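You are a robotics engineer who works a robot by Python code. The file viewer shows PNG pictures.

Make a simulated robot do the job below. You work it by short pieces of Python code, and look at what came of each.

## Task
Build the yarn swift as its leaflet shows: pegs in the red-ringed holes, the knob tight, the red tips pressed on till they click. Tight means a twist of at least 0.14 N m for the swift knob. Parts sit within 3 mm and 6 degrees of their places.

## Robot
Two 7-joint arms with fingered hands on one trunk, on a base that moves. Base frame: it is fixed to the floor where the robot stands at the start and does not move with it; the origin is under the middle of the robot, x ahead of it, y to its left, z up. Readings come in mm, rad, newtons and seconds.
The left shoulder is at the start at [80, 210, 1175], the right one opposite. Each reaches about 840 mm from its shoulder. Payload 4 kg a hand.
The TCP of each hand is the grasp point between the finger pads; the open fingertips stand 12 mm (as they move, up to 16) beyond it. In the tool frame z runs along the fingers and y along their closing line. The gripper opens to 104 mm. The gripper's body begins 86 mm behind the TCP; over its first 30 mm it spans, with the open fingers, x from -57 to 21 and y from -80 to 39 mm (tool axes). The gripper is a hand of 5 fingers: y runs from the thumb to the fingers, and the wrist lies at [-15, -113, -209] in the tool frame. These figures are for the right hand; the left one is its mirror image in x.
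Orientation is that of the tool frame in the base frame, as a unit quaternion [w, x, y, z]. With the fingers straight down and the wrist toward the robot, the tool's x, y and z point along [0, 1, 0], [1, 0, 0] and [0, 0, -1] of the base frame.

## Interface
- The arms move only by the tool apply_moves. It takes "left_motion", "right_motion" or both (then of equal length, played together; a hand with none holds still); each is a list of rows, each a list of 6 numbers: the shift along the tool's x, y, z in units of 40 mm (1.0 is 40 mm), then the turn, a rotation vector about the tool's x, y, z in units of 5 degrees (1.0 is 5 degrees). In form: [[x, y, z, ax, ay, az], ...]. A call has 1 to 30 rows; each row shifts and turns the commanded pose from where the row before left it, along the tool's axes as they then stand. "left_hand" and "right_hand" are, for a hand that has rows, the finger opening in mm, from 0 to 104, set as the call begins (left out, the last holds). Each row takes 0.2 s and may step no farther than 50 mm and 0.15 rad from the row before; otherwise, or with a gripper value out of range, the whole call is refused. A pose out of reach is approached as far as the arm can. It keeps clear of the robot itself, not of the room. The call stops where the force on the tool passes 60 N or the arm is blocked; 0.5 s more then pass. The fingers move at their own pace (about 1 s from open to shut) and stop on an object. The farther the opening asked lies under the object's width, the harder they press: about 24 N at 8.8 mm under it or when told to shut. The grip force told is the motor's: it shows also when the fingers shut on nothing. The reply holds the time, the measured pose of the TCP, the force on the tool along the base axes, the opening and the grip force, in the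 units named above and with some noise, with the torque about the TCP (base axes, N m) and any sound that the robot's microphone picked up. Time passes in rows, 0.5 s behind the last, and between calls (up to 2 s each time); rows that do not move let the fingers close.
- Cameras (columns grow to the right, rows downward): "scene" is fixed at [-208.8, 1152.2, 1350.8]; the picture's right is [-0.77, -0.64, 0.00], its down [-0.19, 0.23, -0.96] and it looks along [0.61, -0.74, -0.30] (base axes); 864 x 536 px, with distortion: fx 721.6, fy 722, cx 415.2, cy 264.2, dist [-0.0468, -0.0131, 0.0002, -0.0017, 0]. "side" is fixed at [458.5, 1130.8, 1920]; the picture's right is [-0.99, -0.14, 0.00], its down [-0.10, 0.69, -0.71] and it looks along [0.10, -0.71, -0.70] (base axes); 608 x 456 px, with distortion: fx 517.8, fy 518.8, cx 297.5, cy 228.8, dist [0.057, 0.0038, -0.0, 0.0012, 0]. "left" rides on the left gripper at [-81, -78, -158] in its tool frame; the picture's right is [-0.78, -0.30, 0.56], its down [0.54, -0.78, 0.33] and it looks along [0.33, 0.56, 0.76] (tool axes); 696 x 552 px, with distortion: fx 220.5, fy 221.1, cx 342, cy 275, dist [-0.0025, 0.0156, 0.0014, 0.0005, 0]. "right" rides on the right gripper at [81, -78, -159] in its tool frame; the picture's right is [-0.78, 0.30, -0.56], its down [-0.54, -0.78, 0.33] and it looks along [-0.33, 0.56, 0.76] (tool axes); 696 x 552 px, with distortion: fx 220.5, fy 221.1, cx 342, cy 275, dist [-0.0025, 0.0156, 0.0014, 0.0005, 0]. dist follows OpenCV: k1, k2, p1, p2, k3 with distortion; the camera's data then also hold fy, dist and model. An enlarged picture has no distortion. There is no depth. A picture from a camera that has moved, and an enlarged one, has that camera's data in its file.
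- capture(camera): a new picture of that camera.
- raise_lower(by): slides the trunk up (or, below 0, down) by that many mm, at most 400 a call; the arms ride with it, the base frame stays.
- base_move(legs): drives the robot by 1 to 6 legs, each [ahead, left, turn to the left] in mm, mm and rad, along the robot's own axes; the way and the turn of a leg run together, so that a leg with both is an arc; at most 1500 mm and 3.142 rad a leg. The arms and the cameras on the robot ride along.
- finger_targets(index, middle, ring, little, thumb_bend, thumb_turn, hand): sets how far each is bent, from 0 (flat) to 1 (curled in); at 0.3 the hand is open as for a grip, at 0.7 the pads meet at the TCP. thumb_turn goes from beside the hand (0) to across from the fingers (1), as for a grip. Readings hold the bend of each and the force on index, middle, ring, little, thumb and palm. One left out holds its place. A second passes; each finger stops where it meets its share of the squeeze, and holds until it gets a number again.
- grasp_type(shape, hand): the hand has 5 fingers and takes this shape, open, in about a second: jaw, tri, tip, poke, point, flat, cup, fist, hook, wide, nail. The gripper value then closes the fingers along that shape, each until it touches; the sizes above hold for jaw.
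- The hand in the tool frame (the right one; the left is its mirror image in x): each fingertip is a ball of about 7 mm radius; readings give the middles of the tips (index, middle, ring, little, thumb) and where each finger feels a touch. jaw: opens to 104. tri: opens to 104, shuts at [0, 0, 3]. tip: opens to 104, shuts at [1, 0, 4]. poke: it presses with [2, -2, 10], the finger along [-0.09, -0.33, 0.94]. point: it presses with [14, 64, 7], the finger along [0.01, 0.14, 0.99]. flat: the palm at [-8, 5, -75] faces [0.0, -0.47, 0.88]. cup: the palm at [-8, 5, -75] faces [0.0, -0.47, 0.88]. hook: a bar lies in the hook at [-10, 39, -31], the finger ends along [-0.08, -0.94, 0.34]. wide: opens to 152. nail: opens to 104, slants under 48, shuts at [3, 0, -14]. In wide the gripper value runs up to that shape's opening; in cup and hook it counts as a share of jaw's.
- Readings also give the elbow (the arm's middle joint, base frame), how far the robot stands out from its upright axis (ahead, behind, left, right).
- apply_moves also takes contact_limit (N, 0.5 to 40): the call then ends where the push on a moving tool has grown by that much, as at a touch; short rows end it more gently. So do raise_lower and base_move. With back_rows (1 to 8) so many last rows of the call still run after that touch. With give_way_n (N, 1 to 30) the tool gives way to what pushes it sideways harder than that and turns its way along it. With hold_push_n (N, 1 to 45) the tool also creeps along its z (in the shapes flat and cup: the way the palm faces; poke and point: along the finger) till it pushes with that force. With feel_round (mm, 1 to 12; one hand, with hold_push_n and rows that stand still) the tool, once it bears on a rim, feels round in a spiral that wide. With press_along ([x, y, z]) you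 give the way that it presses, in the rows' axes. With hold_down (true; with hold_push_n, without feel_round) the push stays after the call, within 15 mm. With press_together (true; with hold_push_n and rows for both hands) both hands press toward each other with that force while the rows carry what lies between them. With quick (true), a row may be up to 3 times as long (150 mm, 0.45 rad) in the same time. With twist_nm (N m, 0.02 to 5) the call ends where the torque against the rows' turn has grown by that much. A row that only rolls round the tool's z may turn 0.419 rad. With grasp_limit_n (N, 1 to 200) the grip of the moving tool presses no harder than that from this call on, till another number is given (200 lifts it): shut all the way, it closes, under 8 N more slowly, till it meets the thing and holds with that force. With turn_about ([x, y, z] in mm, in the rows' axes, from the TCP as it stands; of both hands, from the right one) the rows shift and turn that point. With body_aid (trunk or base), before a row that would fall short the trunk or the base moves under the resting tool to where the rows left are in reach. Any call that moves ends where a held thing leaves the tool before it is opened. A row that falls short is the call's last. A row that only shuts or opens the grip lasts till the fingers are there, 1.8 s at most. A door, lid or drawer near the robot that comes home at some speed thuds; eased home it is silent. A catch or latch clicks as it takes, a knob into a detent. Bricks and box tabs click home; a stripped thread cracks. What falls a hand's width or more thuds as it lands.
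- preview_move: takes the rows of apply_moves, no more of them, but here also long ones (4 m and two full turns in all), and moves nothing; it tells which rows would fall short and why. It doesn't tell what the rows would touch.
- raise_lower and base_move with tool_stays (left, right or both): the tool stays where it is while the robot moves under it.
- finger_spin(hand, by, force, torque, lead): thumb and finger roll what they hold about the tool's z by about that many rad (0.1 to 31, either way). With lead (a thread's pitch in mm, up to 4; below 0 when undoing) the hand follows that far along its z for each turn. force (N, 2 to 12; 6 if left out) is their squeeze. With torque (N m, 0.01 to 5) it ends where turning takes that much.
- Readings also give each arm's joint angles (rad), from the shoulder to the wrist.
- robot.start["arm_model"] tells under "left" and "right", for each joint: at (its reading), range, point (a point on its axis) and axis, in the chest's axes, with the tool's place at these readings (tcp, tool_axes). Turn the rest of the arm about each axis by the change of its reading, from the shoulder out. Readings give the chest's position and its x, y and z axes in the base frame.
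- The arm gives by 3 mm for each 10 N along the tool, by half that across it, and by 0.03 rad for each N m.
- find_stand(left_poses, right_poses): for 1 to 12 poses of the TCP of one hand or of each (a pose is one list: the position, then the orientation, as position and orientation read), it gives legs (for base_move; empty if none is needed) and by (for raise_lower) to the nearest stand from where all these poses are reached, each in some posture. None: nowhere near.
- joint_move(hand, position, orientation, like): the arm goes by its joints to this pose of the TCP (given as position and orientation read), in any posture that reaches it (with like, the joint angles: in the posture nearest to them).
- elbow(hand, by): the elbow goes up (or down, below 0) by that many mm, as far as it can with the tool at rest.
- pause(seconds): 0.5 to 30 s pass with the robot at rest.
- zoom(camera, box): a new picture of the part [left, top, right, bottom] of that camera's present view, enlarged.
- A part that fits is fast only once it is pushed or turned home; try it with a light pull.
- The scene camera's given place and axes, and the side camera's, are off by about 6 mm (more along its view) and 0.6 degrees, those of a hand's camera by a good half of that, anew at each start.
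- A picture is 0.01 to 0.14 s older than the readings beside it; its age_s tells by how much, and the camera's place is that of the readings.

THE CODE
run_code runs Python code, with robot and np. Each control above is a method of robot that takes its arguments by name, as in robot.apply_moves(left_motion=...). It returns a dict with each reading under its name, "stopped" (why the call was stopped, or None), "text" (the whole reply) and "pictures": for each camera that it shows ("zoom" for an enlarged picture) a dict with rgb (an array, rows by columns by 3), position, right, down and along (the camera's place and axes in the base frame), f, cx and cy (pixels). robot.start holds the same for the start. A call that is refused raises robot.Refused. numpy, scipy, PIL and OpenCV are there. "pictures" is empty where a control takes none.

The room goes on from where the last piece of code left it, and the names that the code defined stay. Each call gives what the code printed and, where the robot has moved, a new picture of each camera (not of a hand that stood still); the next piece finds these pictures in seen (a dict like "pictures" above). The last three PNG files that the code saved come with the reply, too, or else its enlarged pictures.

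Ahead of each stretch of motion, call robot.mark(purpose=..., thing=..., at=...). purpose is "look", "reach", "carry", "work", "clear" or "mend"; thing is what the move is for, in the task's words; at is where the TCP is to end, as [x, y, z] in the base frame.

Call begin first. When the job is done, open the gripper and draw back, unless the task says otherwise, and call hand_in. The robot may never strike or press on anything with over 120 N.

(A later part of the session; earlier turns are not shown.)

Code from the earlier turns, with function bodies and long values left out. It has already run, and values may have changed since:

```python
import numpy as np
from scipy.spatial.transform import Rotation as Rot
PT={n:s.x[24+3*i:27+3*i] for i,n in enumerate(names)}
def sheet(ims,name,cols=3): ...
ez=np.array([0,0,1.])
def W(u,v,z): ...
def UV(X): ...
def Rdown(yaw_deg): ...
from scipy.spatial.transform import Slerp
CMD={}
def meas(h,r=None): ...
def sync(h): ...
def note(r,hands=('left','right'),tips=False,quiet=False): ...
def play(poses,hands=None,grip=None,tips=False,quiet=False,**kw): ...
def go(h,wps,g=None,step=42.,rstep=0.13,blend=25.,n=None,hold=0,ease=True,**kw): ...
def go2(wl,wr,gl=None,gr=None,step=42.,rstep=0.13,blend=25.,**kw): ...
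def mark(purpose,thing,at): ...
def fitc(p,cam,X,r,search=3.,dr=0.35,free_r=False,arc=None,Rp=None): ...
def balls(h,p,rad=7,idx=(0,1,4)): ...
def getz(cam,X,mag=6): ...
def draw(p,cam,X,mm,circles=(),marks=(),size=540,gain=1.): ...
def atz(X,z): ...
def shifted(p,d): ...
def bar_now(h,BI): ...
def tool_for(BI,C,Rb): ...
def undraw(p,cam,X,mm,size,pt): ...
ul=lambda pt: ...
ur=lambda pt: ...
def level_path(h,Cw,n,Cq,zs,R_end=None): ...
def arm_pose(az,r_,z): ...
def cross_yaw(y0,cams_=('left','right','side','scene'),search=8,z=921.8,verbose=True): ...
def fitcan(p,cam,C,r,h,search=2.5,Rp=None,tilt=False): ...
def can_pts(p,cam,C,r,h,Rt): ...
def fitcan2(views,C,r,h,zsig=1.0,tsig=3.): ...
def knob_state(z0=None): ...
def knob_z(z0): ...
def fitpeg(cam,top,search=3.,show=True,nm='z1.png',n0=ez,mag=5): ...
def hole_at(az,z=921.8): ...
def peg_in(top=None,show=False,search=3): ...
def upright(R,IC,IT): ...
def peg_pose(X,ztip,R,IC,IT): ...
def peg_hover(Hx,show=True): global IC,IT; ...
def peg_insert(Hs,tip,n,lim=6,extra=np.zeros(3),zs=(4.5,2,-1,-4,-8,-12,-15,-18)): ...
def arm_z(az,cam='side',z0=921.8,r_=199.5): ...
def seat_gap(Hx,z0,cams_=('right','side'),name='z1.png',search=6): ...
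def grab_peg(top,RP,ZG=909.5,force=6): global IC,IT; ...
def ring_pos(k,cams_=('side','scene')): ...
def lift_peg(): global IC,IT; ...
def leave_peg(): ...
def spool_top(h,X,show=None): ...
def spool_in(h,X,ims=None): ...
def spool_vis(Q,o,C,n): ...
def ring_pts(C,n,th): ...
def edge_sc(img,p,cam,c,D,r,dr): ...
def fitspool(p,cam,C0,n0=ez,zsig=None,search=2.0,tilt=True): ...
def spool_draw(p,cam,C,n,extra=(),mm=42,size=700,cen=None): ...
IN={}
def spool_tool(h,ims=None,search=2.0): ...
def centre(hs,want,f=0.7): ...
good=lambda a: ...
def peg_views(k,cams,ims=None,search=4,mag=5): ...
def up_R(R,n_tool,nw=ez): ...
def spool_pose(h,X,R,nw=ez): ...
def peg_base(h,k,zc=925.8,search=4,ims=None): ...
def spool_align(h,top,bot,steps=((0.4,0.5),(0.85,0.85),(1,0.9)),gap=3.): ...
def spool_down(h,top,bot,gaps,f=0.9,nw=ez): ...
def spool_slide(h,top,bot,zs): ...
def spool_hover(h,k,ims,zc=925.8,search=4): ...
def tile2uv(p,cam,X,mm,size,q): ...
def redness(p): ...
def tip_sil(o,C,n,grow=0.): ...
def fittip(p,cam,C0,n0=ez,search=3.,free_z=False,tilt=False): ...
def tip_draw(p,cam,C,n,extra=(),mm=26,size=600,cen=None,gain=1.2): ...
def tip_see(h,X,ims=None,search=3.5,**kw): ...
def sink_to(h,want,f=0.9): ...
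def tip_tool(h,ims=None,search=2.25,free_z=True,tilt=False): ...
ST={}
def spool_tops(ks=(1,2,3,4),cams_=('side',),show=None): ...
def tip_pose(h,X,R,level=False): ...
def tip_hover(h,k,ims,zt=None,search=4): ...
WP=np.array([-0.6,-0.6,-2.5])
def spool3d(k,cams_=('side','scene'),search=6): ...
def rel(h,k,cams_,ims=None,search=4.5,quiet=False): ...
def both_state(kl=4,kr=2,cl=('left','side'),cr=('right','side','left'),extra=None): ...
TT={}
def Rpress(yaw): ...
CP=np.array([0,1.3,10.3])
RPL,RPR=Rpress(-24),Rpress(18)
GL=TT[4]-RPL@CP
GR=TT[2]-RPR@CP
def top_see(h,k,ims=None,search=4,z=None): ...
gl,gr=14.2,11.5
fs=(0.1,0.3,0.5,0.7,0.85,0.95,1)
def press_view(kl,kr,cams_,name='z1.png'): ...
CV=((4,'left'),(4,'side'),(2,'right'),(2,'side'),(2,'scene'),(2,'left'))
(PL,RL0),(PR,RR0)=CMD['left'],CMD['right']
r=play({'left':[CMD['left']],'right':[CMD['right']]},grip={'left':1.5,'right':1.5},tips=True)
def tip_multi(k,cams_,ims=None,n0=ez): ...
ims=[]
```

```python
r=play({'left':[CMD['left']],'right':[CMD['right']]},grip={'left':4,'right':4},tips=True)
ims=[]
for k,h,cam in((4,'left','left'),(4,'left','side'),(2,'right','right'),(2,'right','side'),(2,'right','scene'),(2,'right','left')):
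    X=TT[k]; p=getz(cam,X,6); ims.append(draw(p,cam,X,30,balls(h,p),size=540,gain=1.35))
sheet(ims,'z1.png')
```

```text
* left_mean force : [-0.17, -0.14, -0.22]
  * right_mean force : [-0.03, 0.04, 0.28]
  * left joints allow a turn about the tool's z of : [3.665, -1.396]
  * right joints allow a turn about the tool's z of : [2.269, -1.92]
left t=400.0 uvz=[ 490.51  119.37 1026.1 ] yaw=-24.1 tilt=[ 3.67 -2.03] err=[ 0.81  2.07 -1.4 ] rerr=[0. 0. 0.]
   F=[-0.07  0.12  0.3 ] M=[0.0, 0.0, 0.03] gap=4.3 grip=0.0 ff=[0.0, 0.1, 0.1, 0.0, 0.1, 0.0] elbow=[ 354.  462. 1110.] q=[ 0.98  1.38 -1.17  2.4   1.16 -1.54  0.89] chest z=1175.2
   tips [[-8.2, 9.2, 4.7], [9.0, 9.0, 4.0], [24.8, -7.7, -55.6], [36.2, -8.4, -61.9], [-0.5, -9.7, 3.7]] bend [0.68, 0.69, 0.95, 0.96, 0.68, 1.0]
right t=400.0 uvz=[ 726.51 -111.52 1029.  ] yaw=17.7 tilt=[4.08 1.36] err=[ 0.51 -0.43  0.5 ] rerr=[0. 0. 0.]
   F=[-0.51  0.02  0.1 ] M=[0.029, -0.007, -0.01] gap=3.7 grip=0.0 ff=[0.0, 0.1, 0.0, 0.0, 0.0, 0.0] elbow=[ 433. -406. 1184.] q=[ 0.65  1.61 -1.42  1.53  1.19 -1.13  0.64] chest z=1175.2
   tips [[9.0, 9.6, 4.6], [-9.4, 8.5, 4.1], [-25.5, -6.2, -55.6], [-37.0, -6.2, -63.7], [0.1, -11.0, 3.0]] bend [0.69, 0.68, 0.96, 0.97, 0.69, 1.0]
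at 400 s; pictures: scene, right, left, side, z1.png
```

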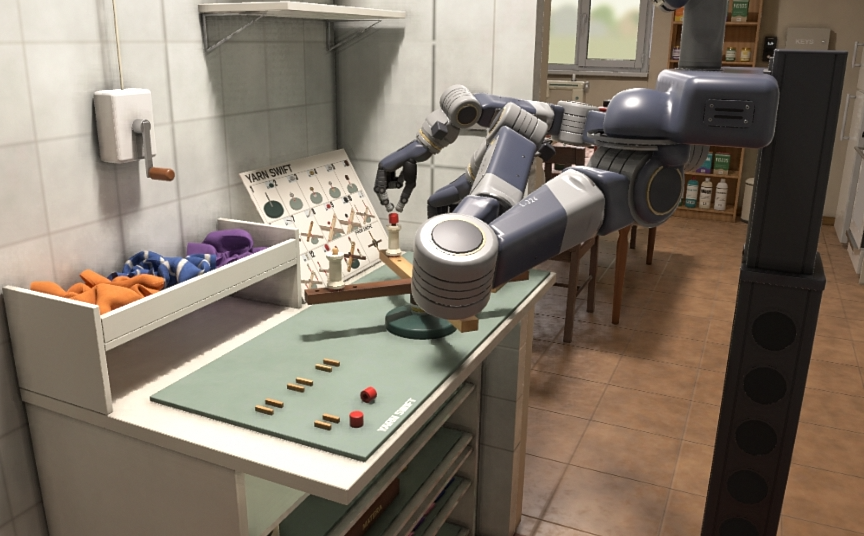

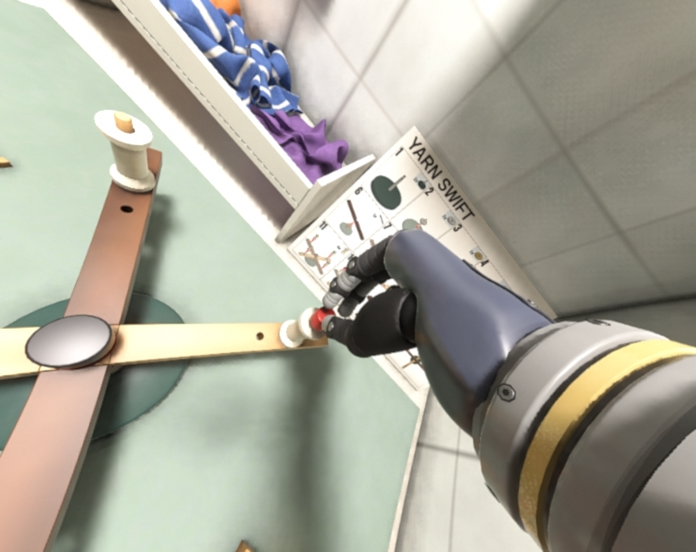

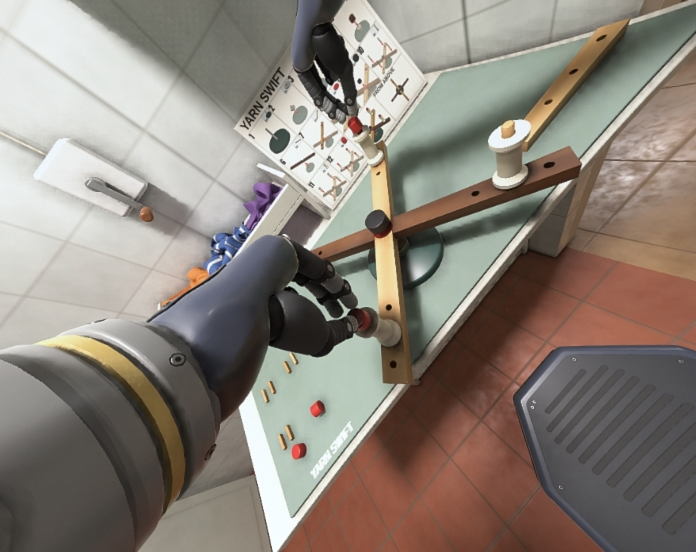

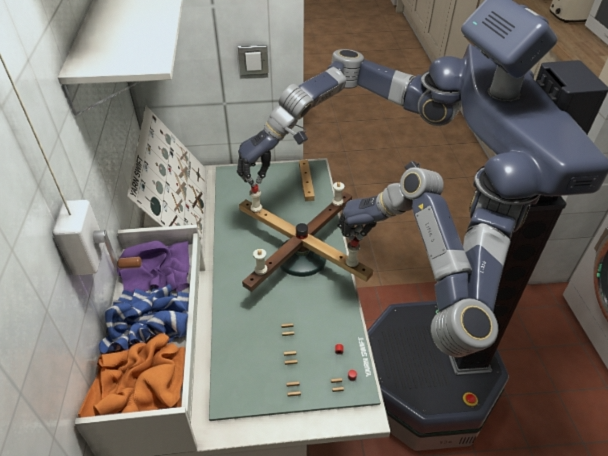

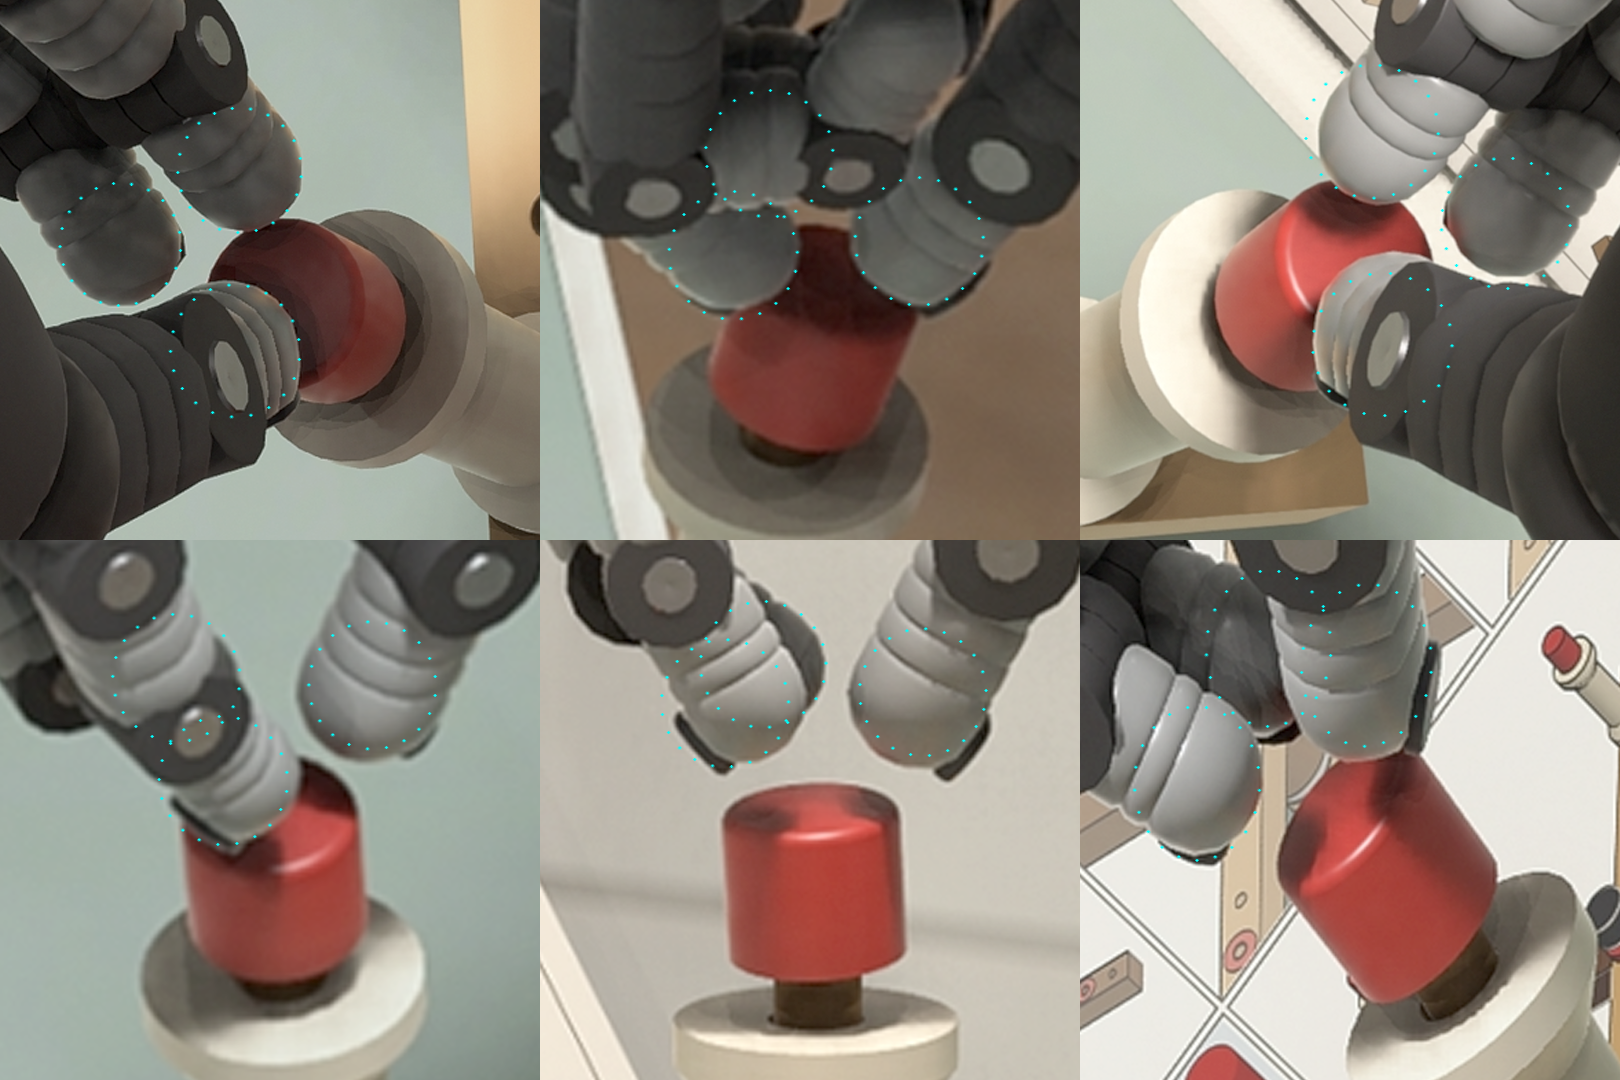

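```python
CB=np.array([0,1.6,3.9])
def cup_rows(h,yaw,steps):
    sync(h); P,R=CMD[h]; X=P+R@CB
    Rf=Rot.from_rotvec(R[:,0]*np.radians(4.3)).as_matrix()@R if yaw is None else Rdown(yaw)
    sl=Slerp([0,1],Rot.from_matrix([R,Rf])); out=[]
    for f,du,dv,dz in steps:
        Rk=sl(f).as_matrix(); out.append((X+W(du,dv,dz)-Rk@CB,Rk))
    return out
pl=cup_rows('left',None,((0.5,-0.7,-0.5,-0.7),(1,-1.3,-0.9,-1.7),(1,-1.3,-0.9,-3.3),(1,-1.1,-0.9,-4.3),(1,-0.4,-1.0,-5.3),(1,0.3,-1.1,-6.3),(1,0.3,-1.1,-6.3),(1,0.3,-1.1,-6.3)))
pr=cup_rows('right',None,((0.5,0.2,0.15,-1.5),(1,0.4,0.3,-3.3),(1,0.4,0.3,-5.1),(1,0.45,0.2,-6.1),(1,0.7,-0.45,-7.1),(1,0.9,-1.1,-8.1),(1,0.9,-1.1,-8.1),(1,0.9,-1.1,-8.1)))
print(UV(pl[-1][1][:,2]),UV(pr[-1][1][:,2]))
mark('work','red tip',pl[-1][0])
r=play({'left':pl,'right':pr},contact_limit=7,tips=True)
press_view(4,2,CV)
```

```text
[-0. -0. -1.] [-0.  0. -1.]
  * left_mean force : [0.62, 0.28, 2.45]
  * left_touch : [[-6.6, 6.4, 9.8], [4.2, 6.4, 11.3], None, None, None]
  * right_mean force : [-0.11, -0.34, 2.75]
  * right_touch : [None, [-7.9, 5.4, 10.7], None, None, [0.9, -8.1, 9.5]]
  * left joints allow a turn about the tool's z of : [3.84, -1.745]
  * right joints allow a turn about the tool's z of : [2.094, -1.745]
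left t=401.8 uvz=[ 490.62  116.87 1020.7 ] yaw=-24.2 tilt=[-0.36 -0.3 ] err=[-0.45 -1.28  0.77] rerr=[-0.03  0.11 -0.06]
   F=[0.22 0.46 2.5 ] M=[0.012, 0.007, -0.01] gap=4.4 grip=0.1 ff=[0.4, 2.2, 0.0, 0.0, 0.0, 0.0] elbow=[ 368.  457. 1119.] q=[ 0.93  1.4  -1.17  2.35  1.21 -1.58  0.89] chest z=1175.2
   tips [[-8.2, 9.2, 4.7], [8.0, 7.3, 3.3], [24.8, -7.7, -55.6], [36.2, -8.4, -61.9], [-0.5, -9.7, 3.7]] bend [0.68, 0.69, 0.95, 0.96, 0.68, 1.0]
right t=401.8 uvz=[ 727.99 -110.95 1021.4 ] yaw=17.6 tilt=[-0.08  0.08] err=[0.3  1.58 0.37] rerr=[ 0.03  0.07 -0.1 ]
   F=[ 0.73 -0.38  2.3 ] M=[-0.002, -0.01, -0.03] gap=3.7 grip=0.0 ff=[0.2, 2.0, 0.1, 0.1, 1.0, 0.1] elbow=[ 444. -400. 1187.] q=[ 0.6   1.61 -1.42  1.46  1.25 -1.18  0.59] chest z=1175.2
   tips [[9.0, 9.6, 4.6], [-9.4, 8.5, 4.1], [-25.4, -6.5, -54.4], [-35.8, -8.2, -61.7], [0.1, -11.0, 3.0]] bend [0.69, 0.69, 0.95, 0.96, 0.69, 1.0]
at 402 s; pictures: scene, right, left, side, z1.png
```

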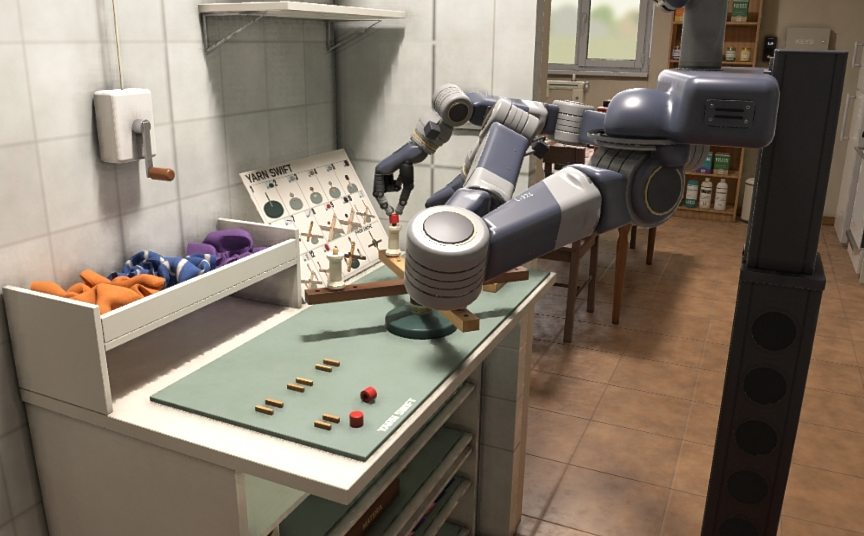

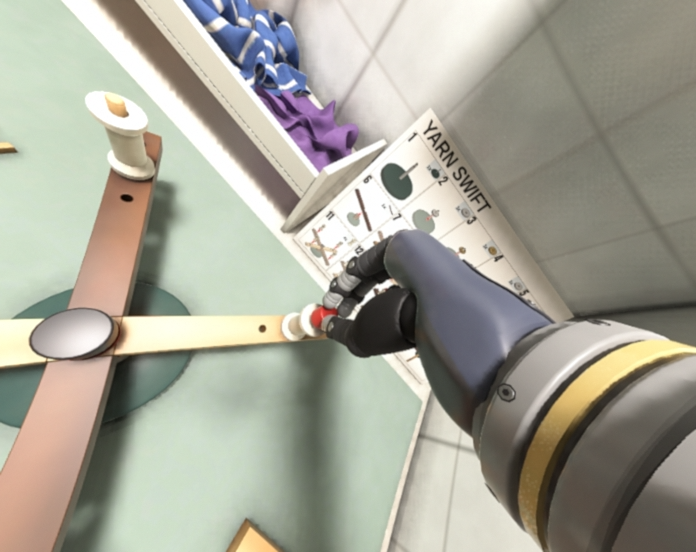

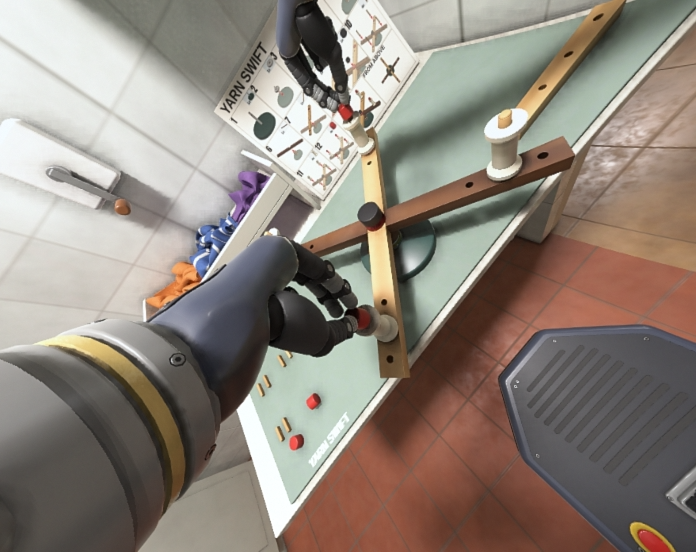

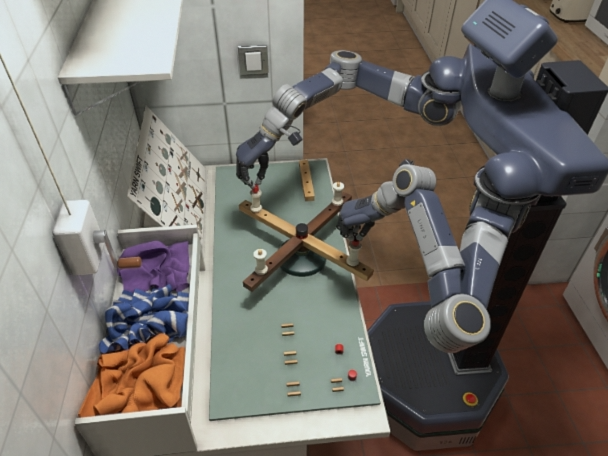

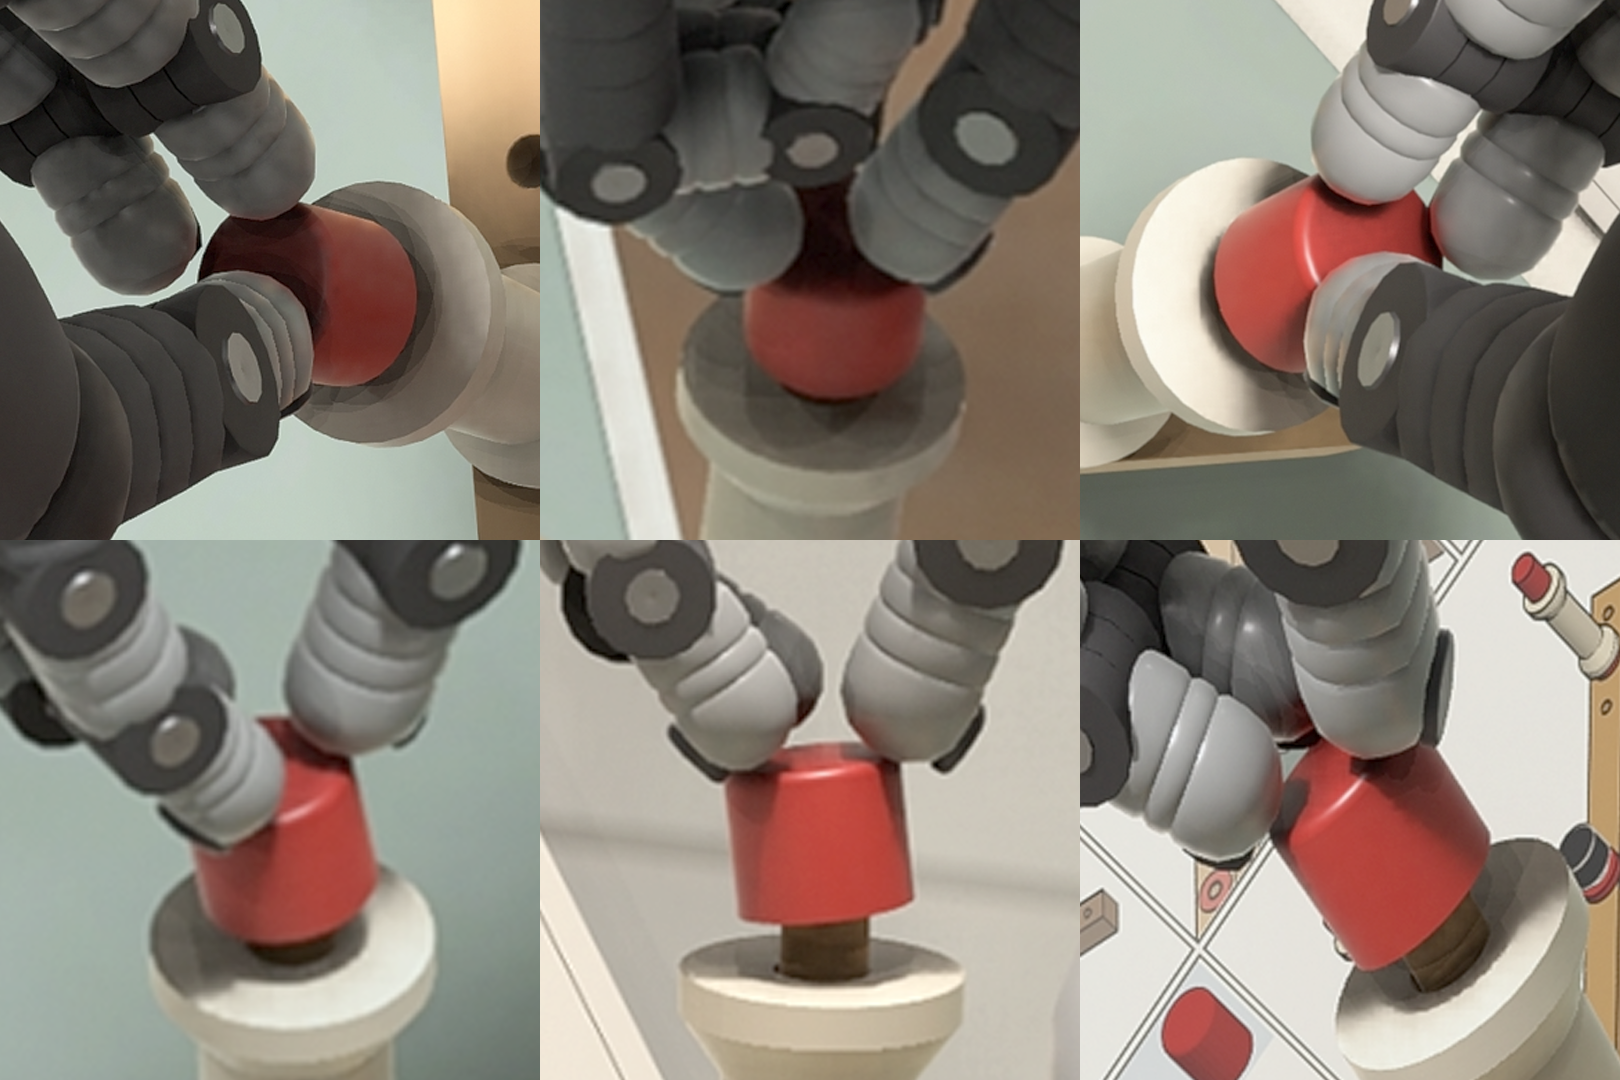

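```python
def press_rows(dl,dr,steps):
    sync('left'); sync('right'); (PL,RL0),(PR,RR0)=CMD['left'],CMD['right']
    return {'left':[(PL+W(dl[0]*f,dl[1]*f,-dl[2]*g),RL0) for f,g in steps],'right':[(PR+W(dr[0]*f,dr[1]*f,-dr[2]*g),RR0) for f,g in steps]}
r=play(press_rows((-0.7,-1.0,6),(-1.0,-0.2,6),((0.6,0.05),(1,0.15),(1,0.4),(1,0.7),(1,1),(1,1),(1,1))),contact_limit=12,tips=True)
press_view(4,2,CV)
```

```text
* left_mean force : [-0.35, 1.15, 8.93]
  * left_touch : [[-6.6, 6.3, 8.3], [5.4, 2.8, 9.9], None, None, [1.1, -8.2, 9.9]]
  * right_mean force : [0.24, 0.67, 7.26]
  * right_touch : [[6.3, 7.2, 10.2], [-9.7, 0.9, 8.6], None, None, [-1.1, -7.2, 8.7]]
  * left joints allow a turn about the tool's z of : [3.84, -1.92]
  * right joints allow a turn about the tool's z of : [2.094, -1.745]
left t=403.9 uvz=[ 490.53  114.84 1016.2 ] yaw=-24.1 tilt=[-0.31 -0.41] err=[ 0.61 -1.04  1.5 ] rerr=[-0.1  -0.05  0.07]
   F=[ 0.27 -0.17  7.7 ] M=[-0.0, 0.041, 0.01] gap=4.9 grip=2.8 ff=[1.6, 2.5, 0.1, 0.1, 4.9, 0.0] elbow=[ 370.  454. 1115.] q=[ 0.93  1.39 -1.19  2.35  1.18 -1.57  0.89] chest z=1175.2
   tips [[-9.0, 8.4, 2.3], [9.3, 5.7, 1.8], [24.9, -7.3, -60.3], [36.0, -7.1, -65.7], [1.6, -7.4, 1.8]] bend [0.7, 0.71, 0.98, 0.99, 0.69, 1.0]
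right t=403.9 uvz=[ 726.44 -111.39 1018.3 ] yaw=17.7 tilt=[0.16 0.17] err=[-0.55 -0.24  2.9 ] rerr=[ 0.09 -0.24  0.1 ]
   F=[ 0.51 -0.02  5.5 ] M=[0.027, -0.017, -0.03] gap=6.2 grip=5.2 ff=[3.7, 2.0, 0.0, 0.1, 2.2, 0.1] elbow=[ 442. -399. 1181.] q=[ 0.61  1.6  -1.42  1.46  1.24 -1.17  0.59] chest z=1175.2
   tips [[8.9, 7.8, 3.7], [-9.0, 4.7, 1.0], [-25.5, -7.6, -61.8], [-36.3, -6.4, -68.0], [-0.2, -6.5, 1.0]] bend [0.7, 0.71, 1.0, 1.0, 0.68, 1.0]
at 404 s; pictures: scene, right, left, side, z1.png
```

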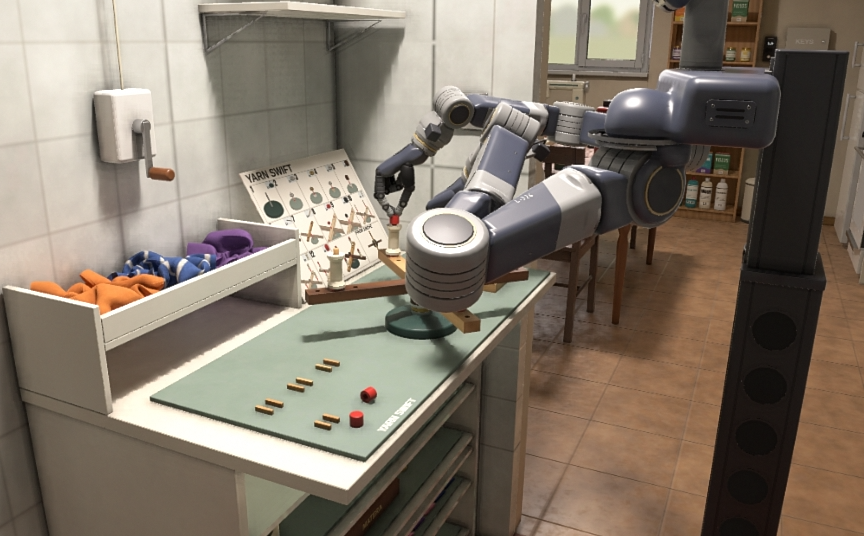

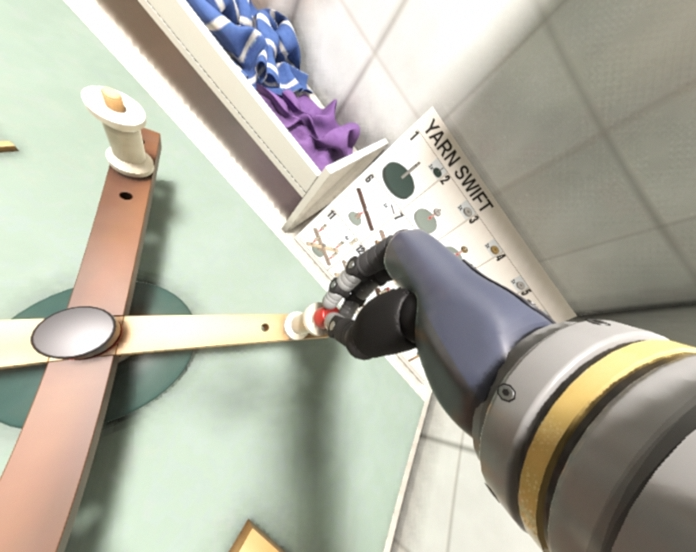

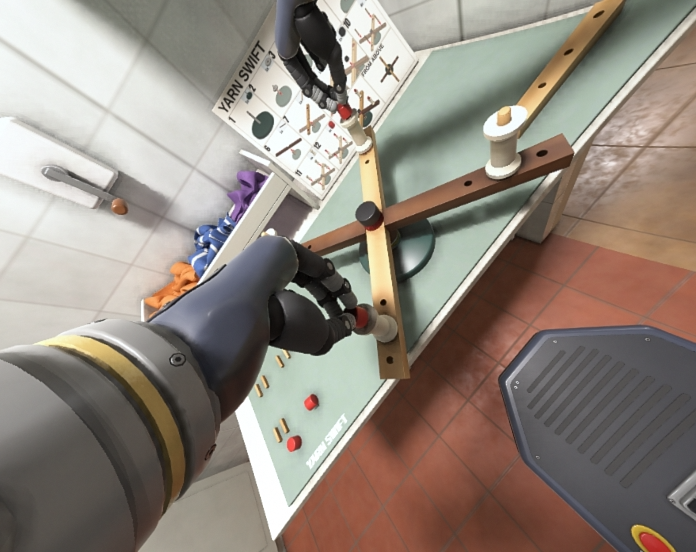

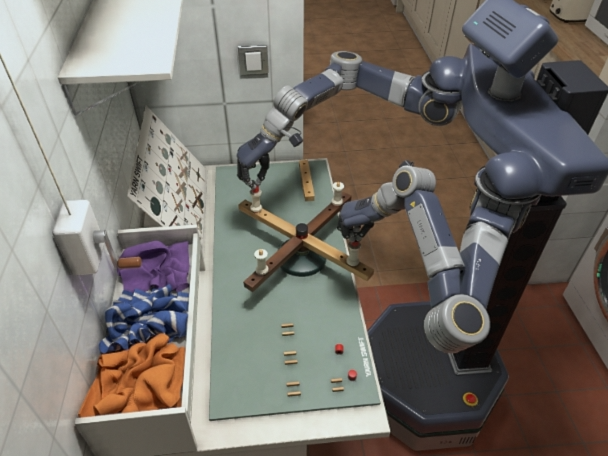

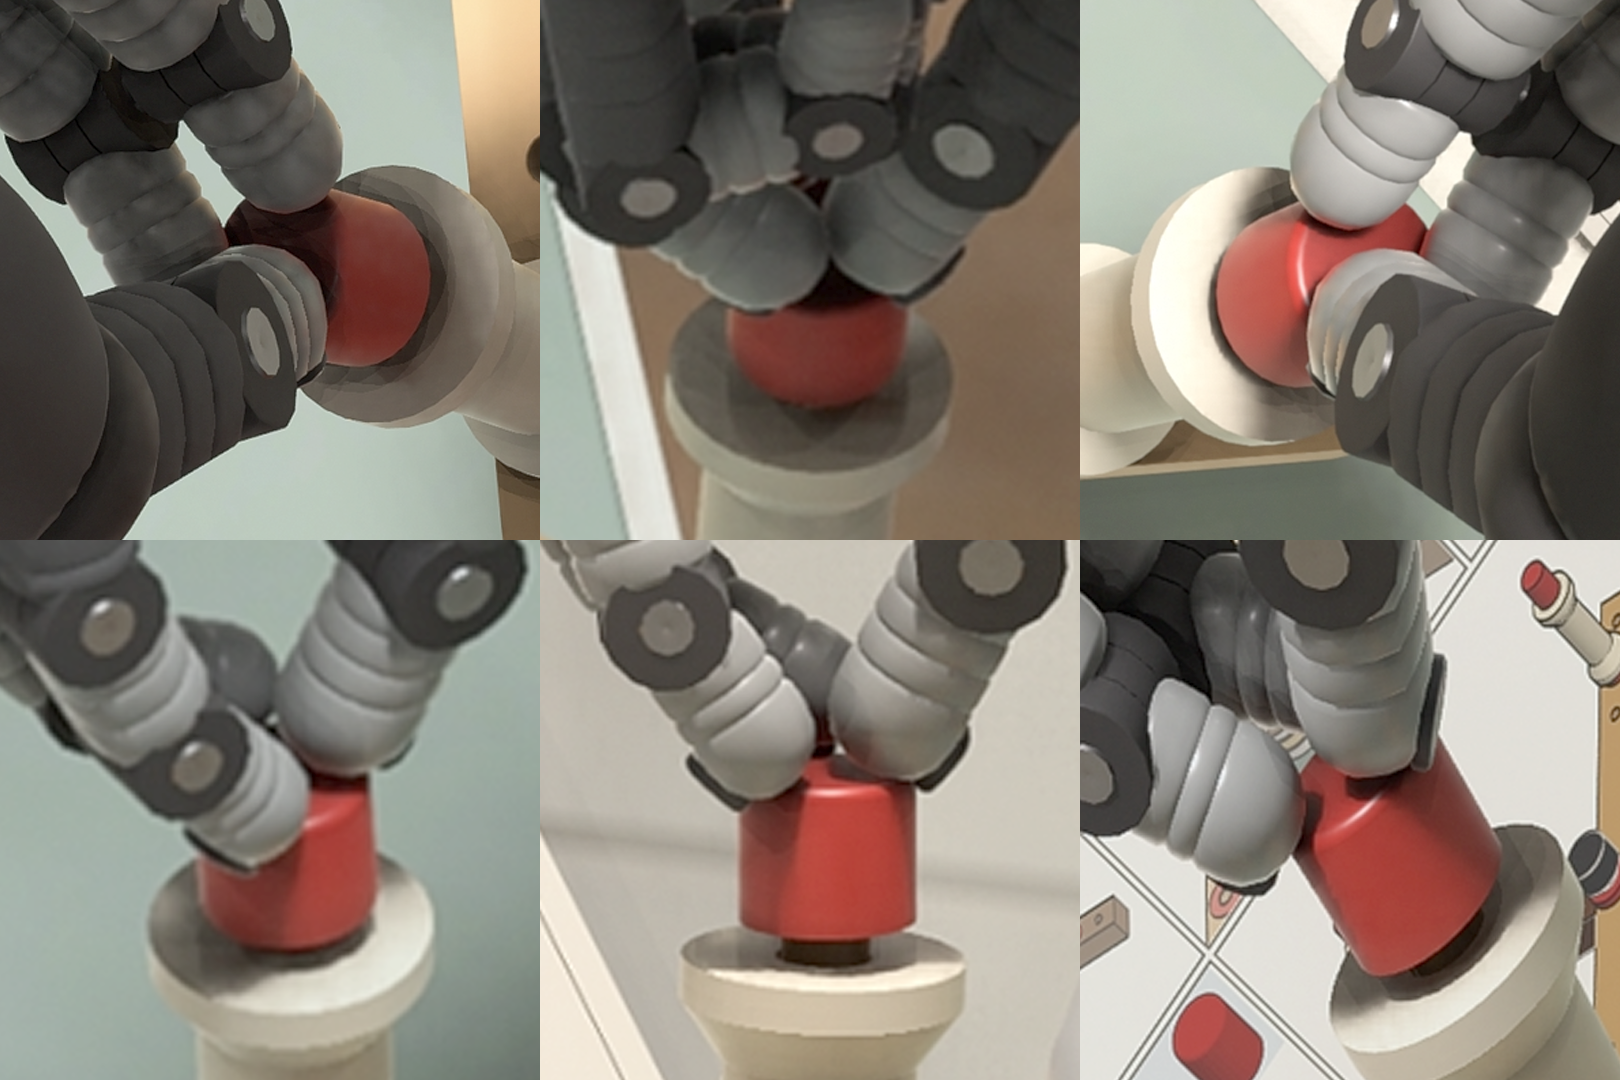

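```python
r=play(press_rows((0,0,8),(0,0,8),((0,0.15),(0,0.35),(0,0.55),(0,0.75),(0,0.9),(0,1),(0,1),(0,1))),contact_limit=16,tips=True)
print(r.get('heard'))
press_view(4,2,CV)
```

```text
* left_mean force : [-0.58, 1.18, 15.02]
  * left_touch : [[-5.5, 7.5, 8.1], [5.8, 1.1, 8.6], None, None, [0.9, -8.1, 9.2]]
  * right_mean force : [0.75, 0.55, 13.38]
  * right_touch : [[6.8, 6.0, 8.8], [-11.0, 2.1, 9.1], None, None, [-0.9, -6.9, 8.4]]
  * left joints allow a turn about the tool's z of : [3.84, -1.92]
  * right joints allow a turn about the tool's z of : [2.094, -1.745]
  * heard : snap, snap
left t=406.1 uvz=[ 489.7   115.66 1012.3 ] yaw=-24.0 tilt=[0. 0.] err=[-0.83  0.82  4.1 ] rerr=[ 0.41 -0.31  0.16]
   F=[-1.12  0.48 15.  ] M=[0.005, 0.061, -0.01] gap=4.8 grip=2.5 ff=[1.9, 5.8, 0.0, 0.0, 8.5, 0.0] elbow=[ 367.  457. 1114.] q=[ 0.93  1.38 -1.22  2.36  1.15 -1.56  0.89] chest z=1175.1
   tips [[-8.3, 9.3, 2.1], [8.7, 4.0, 1.4], [25.4, -7.0, -58.9], [36.7, -8.0, -64.4], [1.2, -7.8, 2.3]] bend [0.7, 0.71, 0.97, 0.99, 0.69, 1.0]
right t=406.1 uvz=[ 727.35 -110.18 1014.2 ] yaw=17.8 tilt=[0.4  0.26] err=[0.92 1.22 3.9 ] rerr=[ 0.09 -0.24  0.16]
   F=[ 1.09  1.07 14.2 ] M=[0.015, -0.024, 0.0] gap=3.4 grip=1.7 ff=[5.7, 4.7, 0.0, 0.1, 5.1, 0.1] elbow=[ 442. -400. 1178.] q=[ 0.6   1.59 -1.42  1.46  1.22 -1.16  0.6 ] chest z=1175.1
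   tips [[9.3, 7.3, 3.8], [-8.9, 4.7, 1.3], [-24.7, -6.4, -62.3], [-37.7, -6.0, -68.9], [-0.6, -7.0, 1.2]] bend [0.7, 0.71, 1.0, 1.0, 0.69, 1.0]
snap, snap
at 406 s; pictures: scene, right, left, side, z1.png
```

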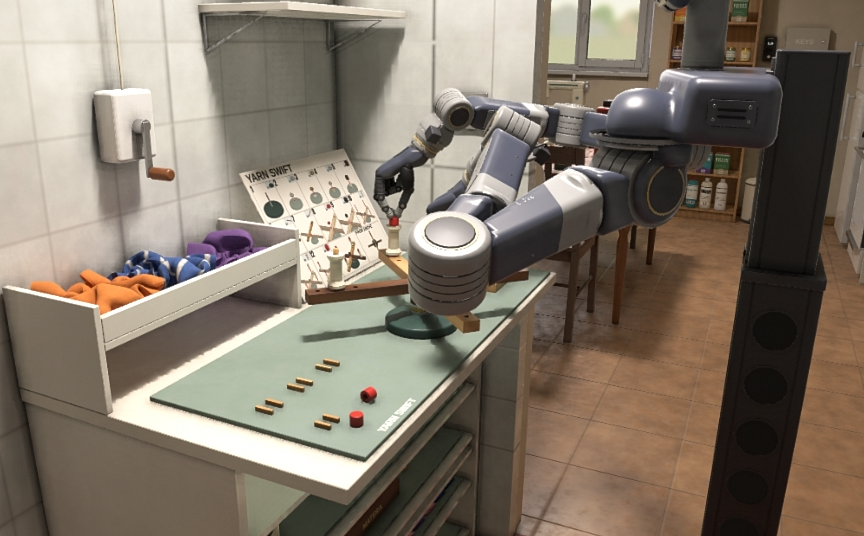

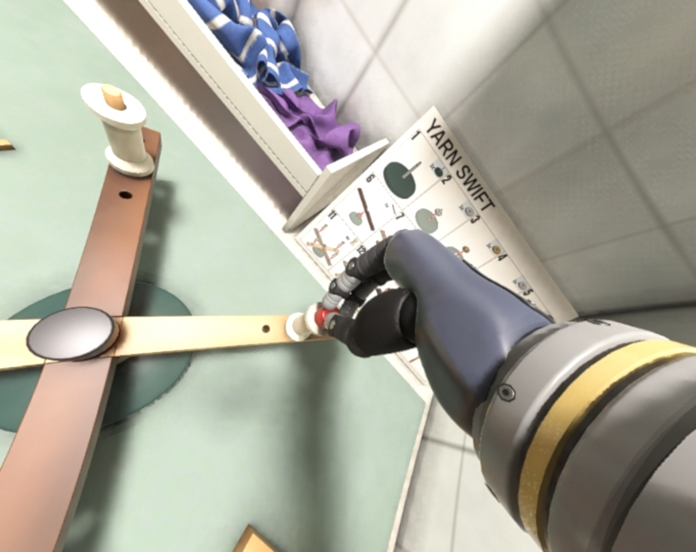

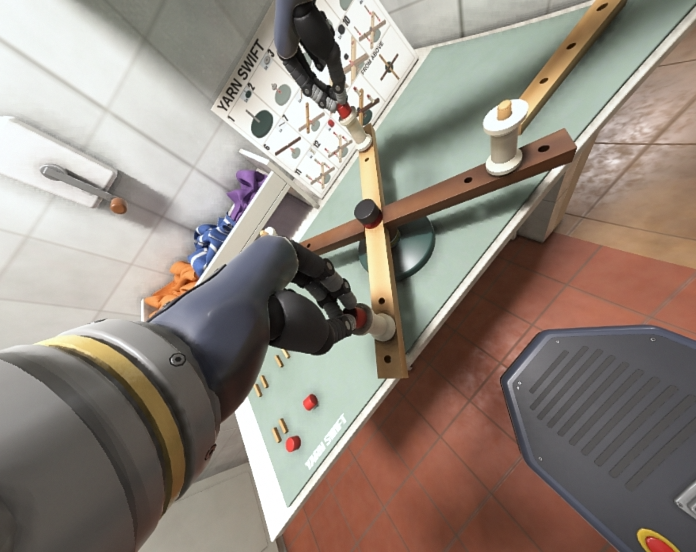

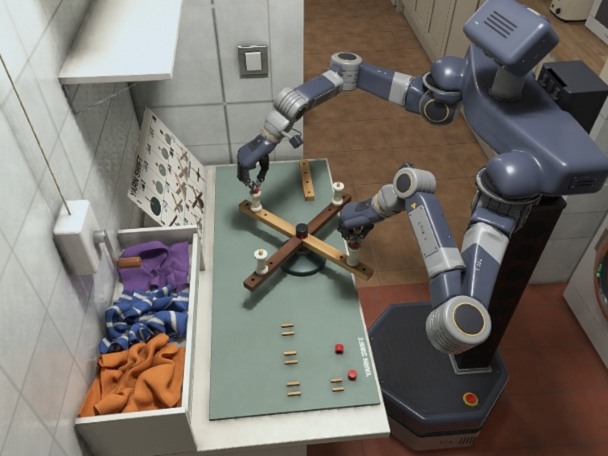

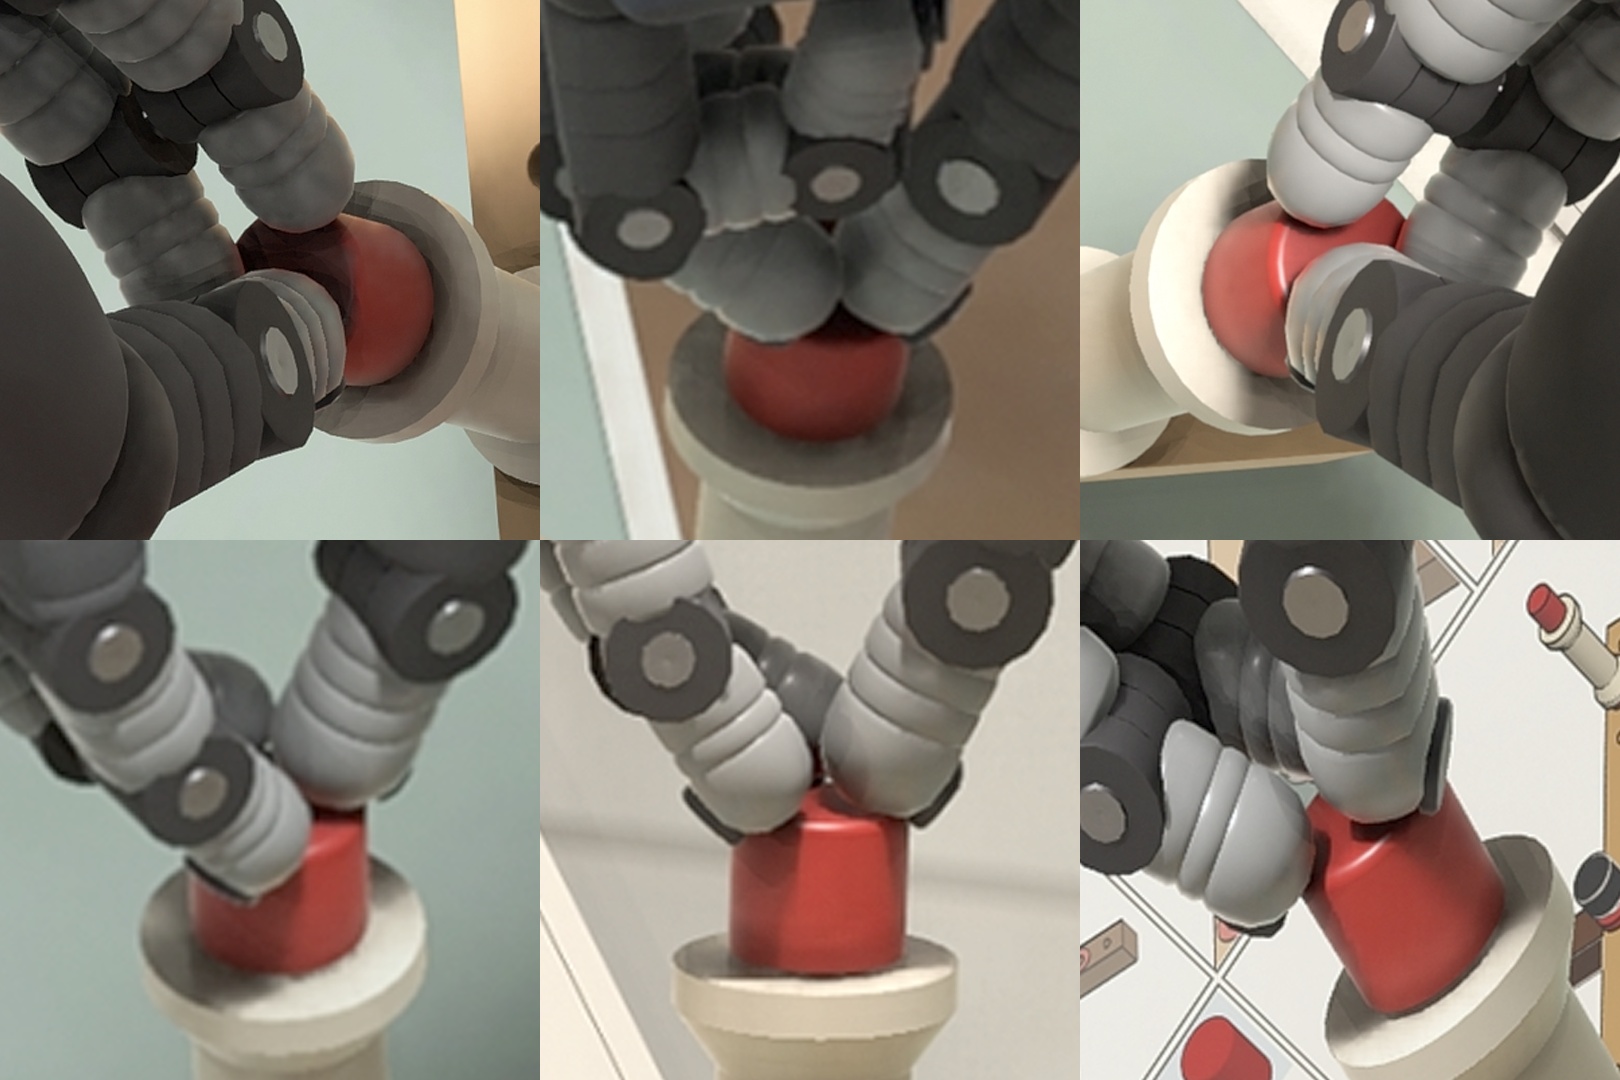

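```python
sync('left'); sync('right'); (PL,RL0),(PR,RR0)=CMD['left'],CMD['right']
mark('clear','red tip',PL+[0,0,30])
play({'left':[(PL+[0,0,z],RL0) for z in(2,5,9,16)],'right':[(PR+[0,0,z],RR0) for z in(2,5,9,16)]},quiet=True)
RB=Rdown(-27); GL=PT['tB']-RB@WP
wl=[(atz(PL,1050),RL0),(W(515,270,1030),Rdown(-25)),(GL+[0,0,75],RB)]
wr=[(atz(PR,1055),RR0),(W(640,-270,1060),Rdown(14)),(W(590,-300,1060),Rdown(14))]
mark('reach','red tip',GL)
go2(wl,wr,step=34,blend=30,quiet=True)
note(robot.grasp_type(shape='tip',hand='left'),quiet=True)
go('left',[(GL+[0,0,19],RB)],g=32,step=16,tips=True)
ims=[]; TBp=tip_see('left',PT['tB'],ims)
for k in(4,2):
    for cam in('side','scene'):
        X=atz(ST[k],985); ims.append(draw(getz(cam,X,6),cam,X,36,size=600,gain=1.2))
sheet(ims,'z1.png')
for k in ST: ST[k]=atz(ST[k],986.9)
spool_tops((1,3),('side','scene'))
```

```text
* left joints allow a turn about the tool's z of : [2.793, -1.92]
left t=413.1 uvz=[534.3  384.66 862.6 ] yaw=-26.7 tilt=[-0.06 -0.15] err=[-0.11  1.2  -0.1 ] rerr=[-0.15  0.06  0.34]
   F=[1.04 0.47 0.1 ] M=[-0.034, 0.029, -0.01] gap=31.2 grip=0.0 ff=[0.0, 0.1, 0.0, 0.1, 0.0, 0.0] elbow=[158. 420. 967.] q=[ 1.71  0.83 -1.33  1.77  1.22 -1.35 -0.6 ] chest z=1174.9
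   tips [[0.6, 21.0, 3.9], [9.9, -4.7, -47.2], [25.2, -7.5, -56.2], [36.6, -8.7, -61.8], [0.4, -22.8, 3.4]] bend [0.59, 0.93, 0.95, 0.96, 0.58, 1.0]
left tip [532.88 384.65 846.2 ] in tool [-0.6  -1.27 16.4 ] 0.46
1 side [ 495.5 -116.6  986.9] 2.1
1 scene [ 495.6 -116.7  986.9] 1.7
3 side [724.9 121.3 986.9] 2.2
3 scene [725.2 120.6 986.9] 1.5
at 413 s; pictures: scene, right, left, side, z1.png
```

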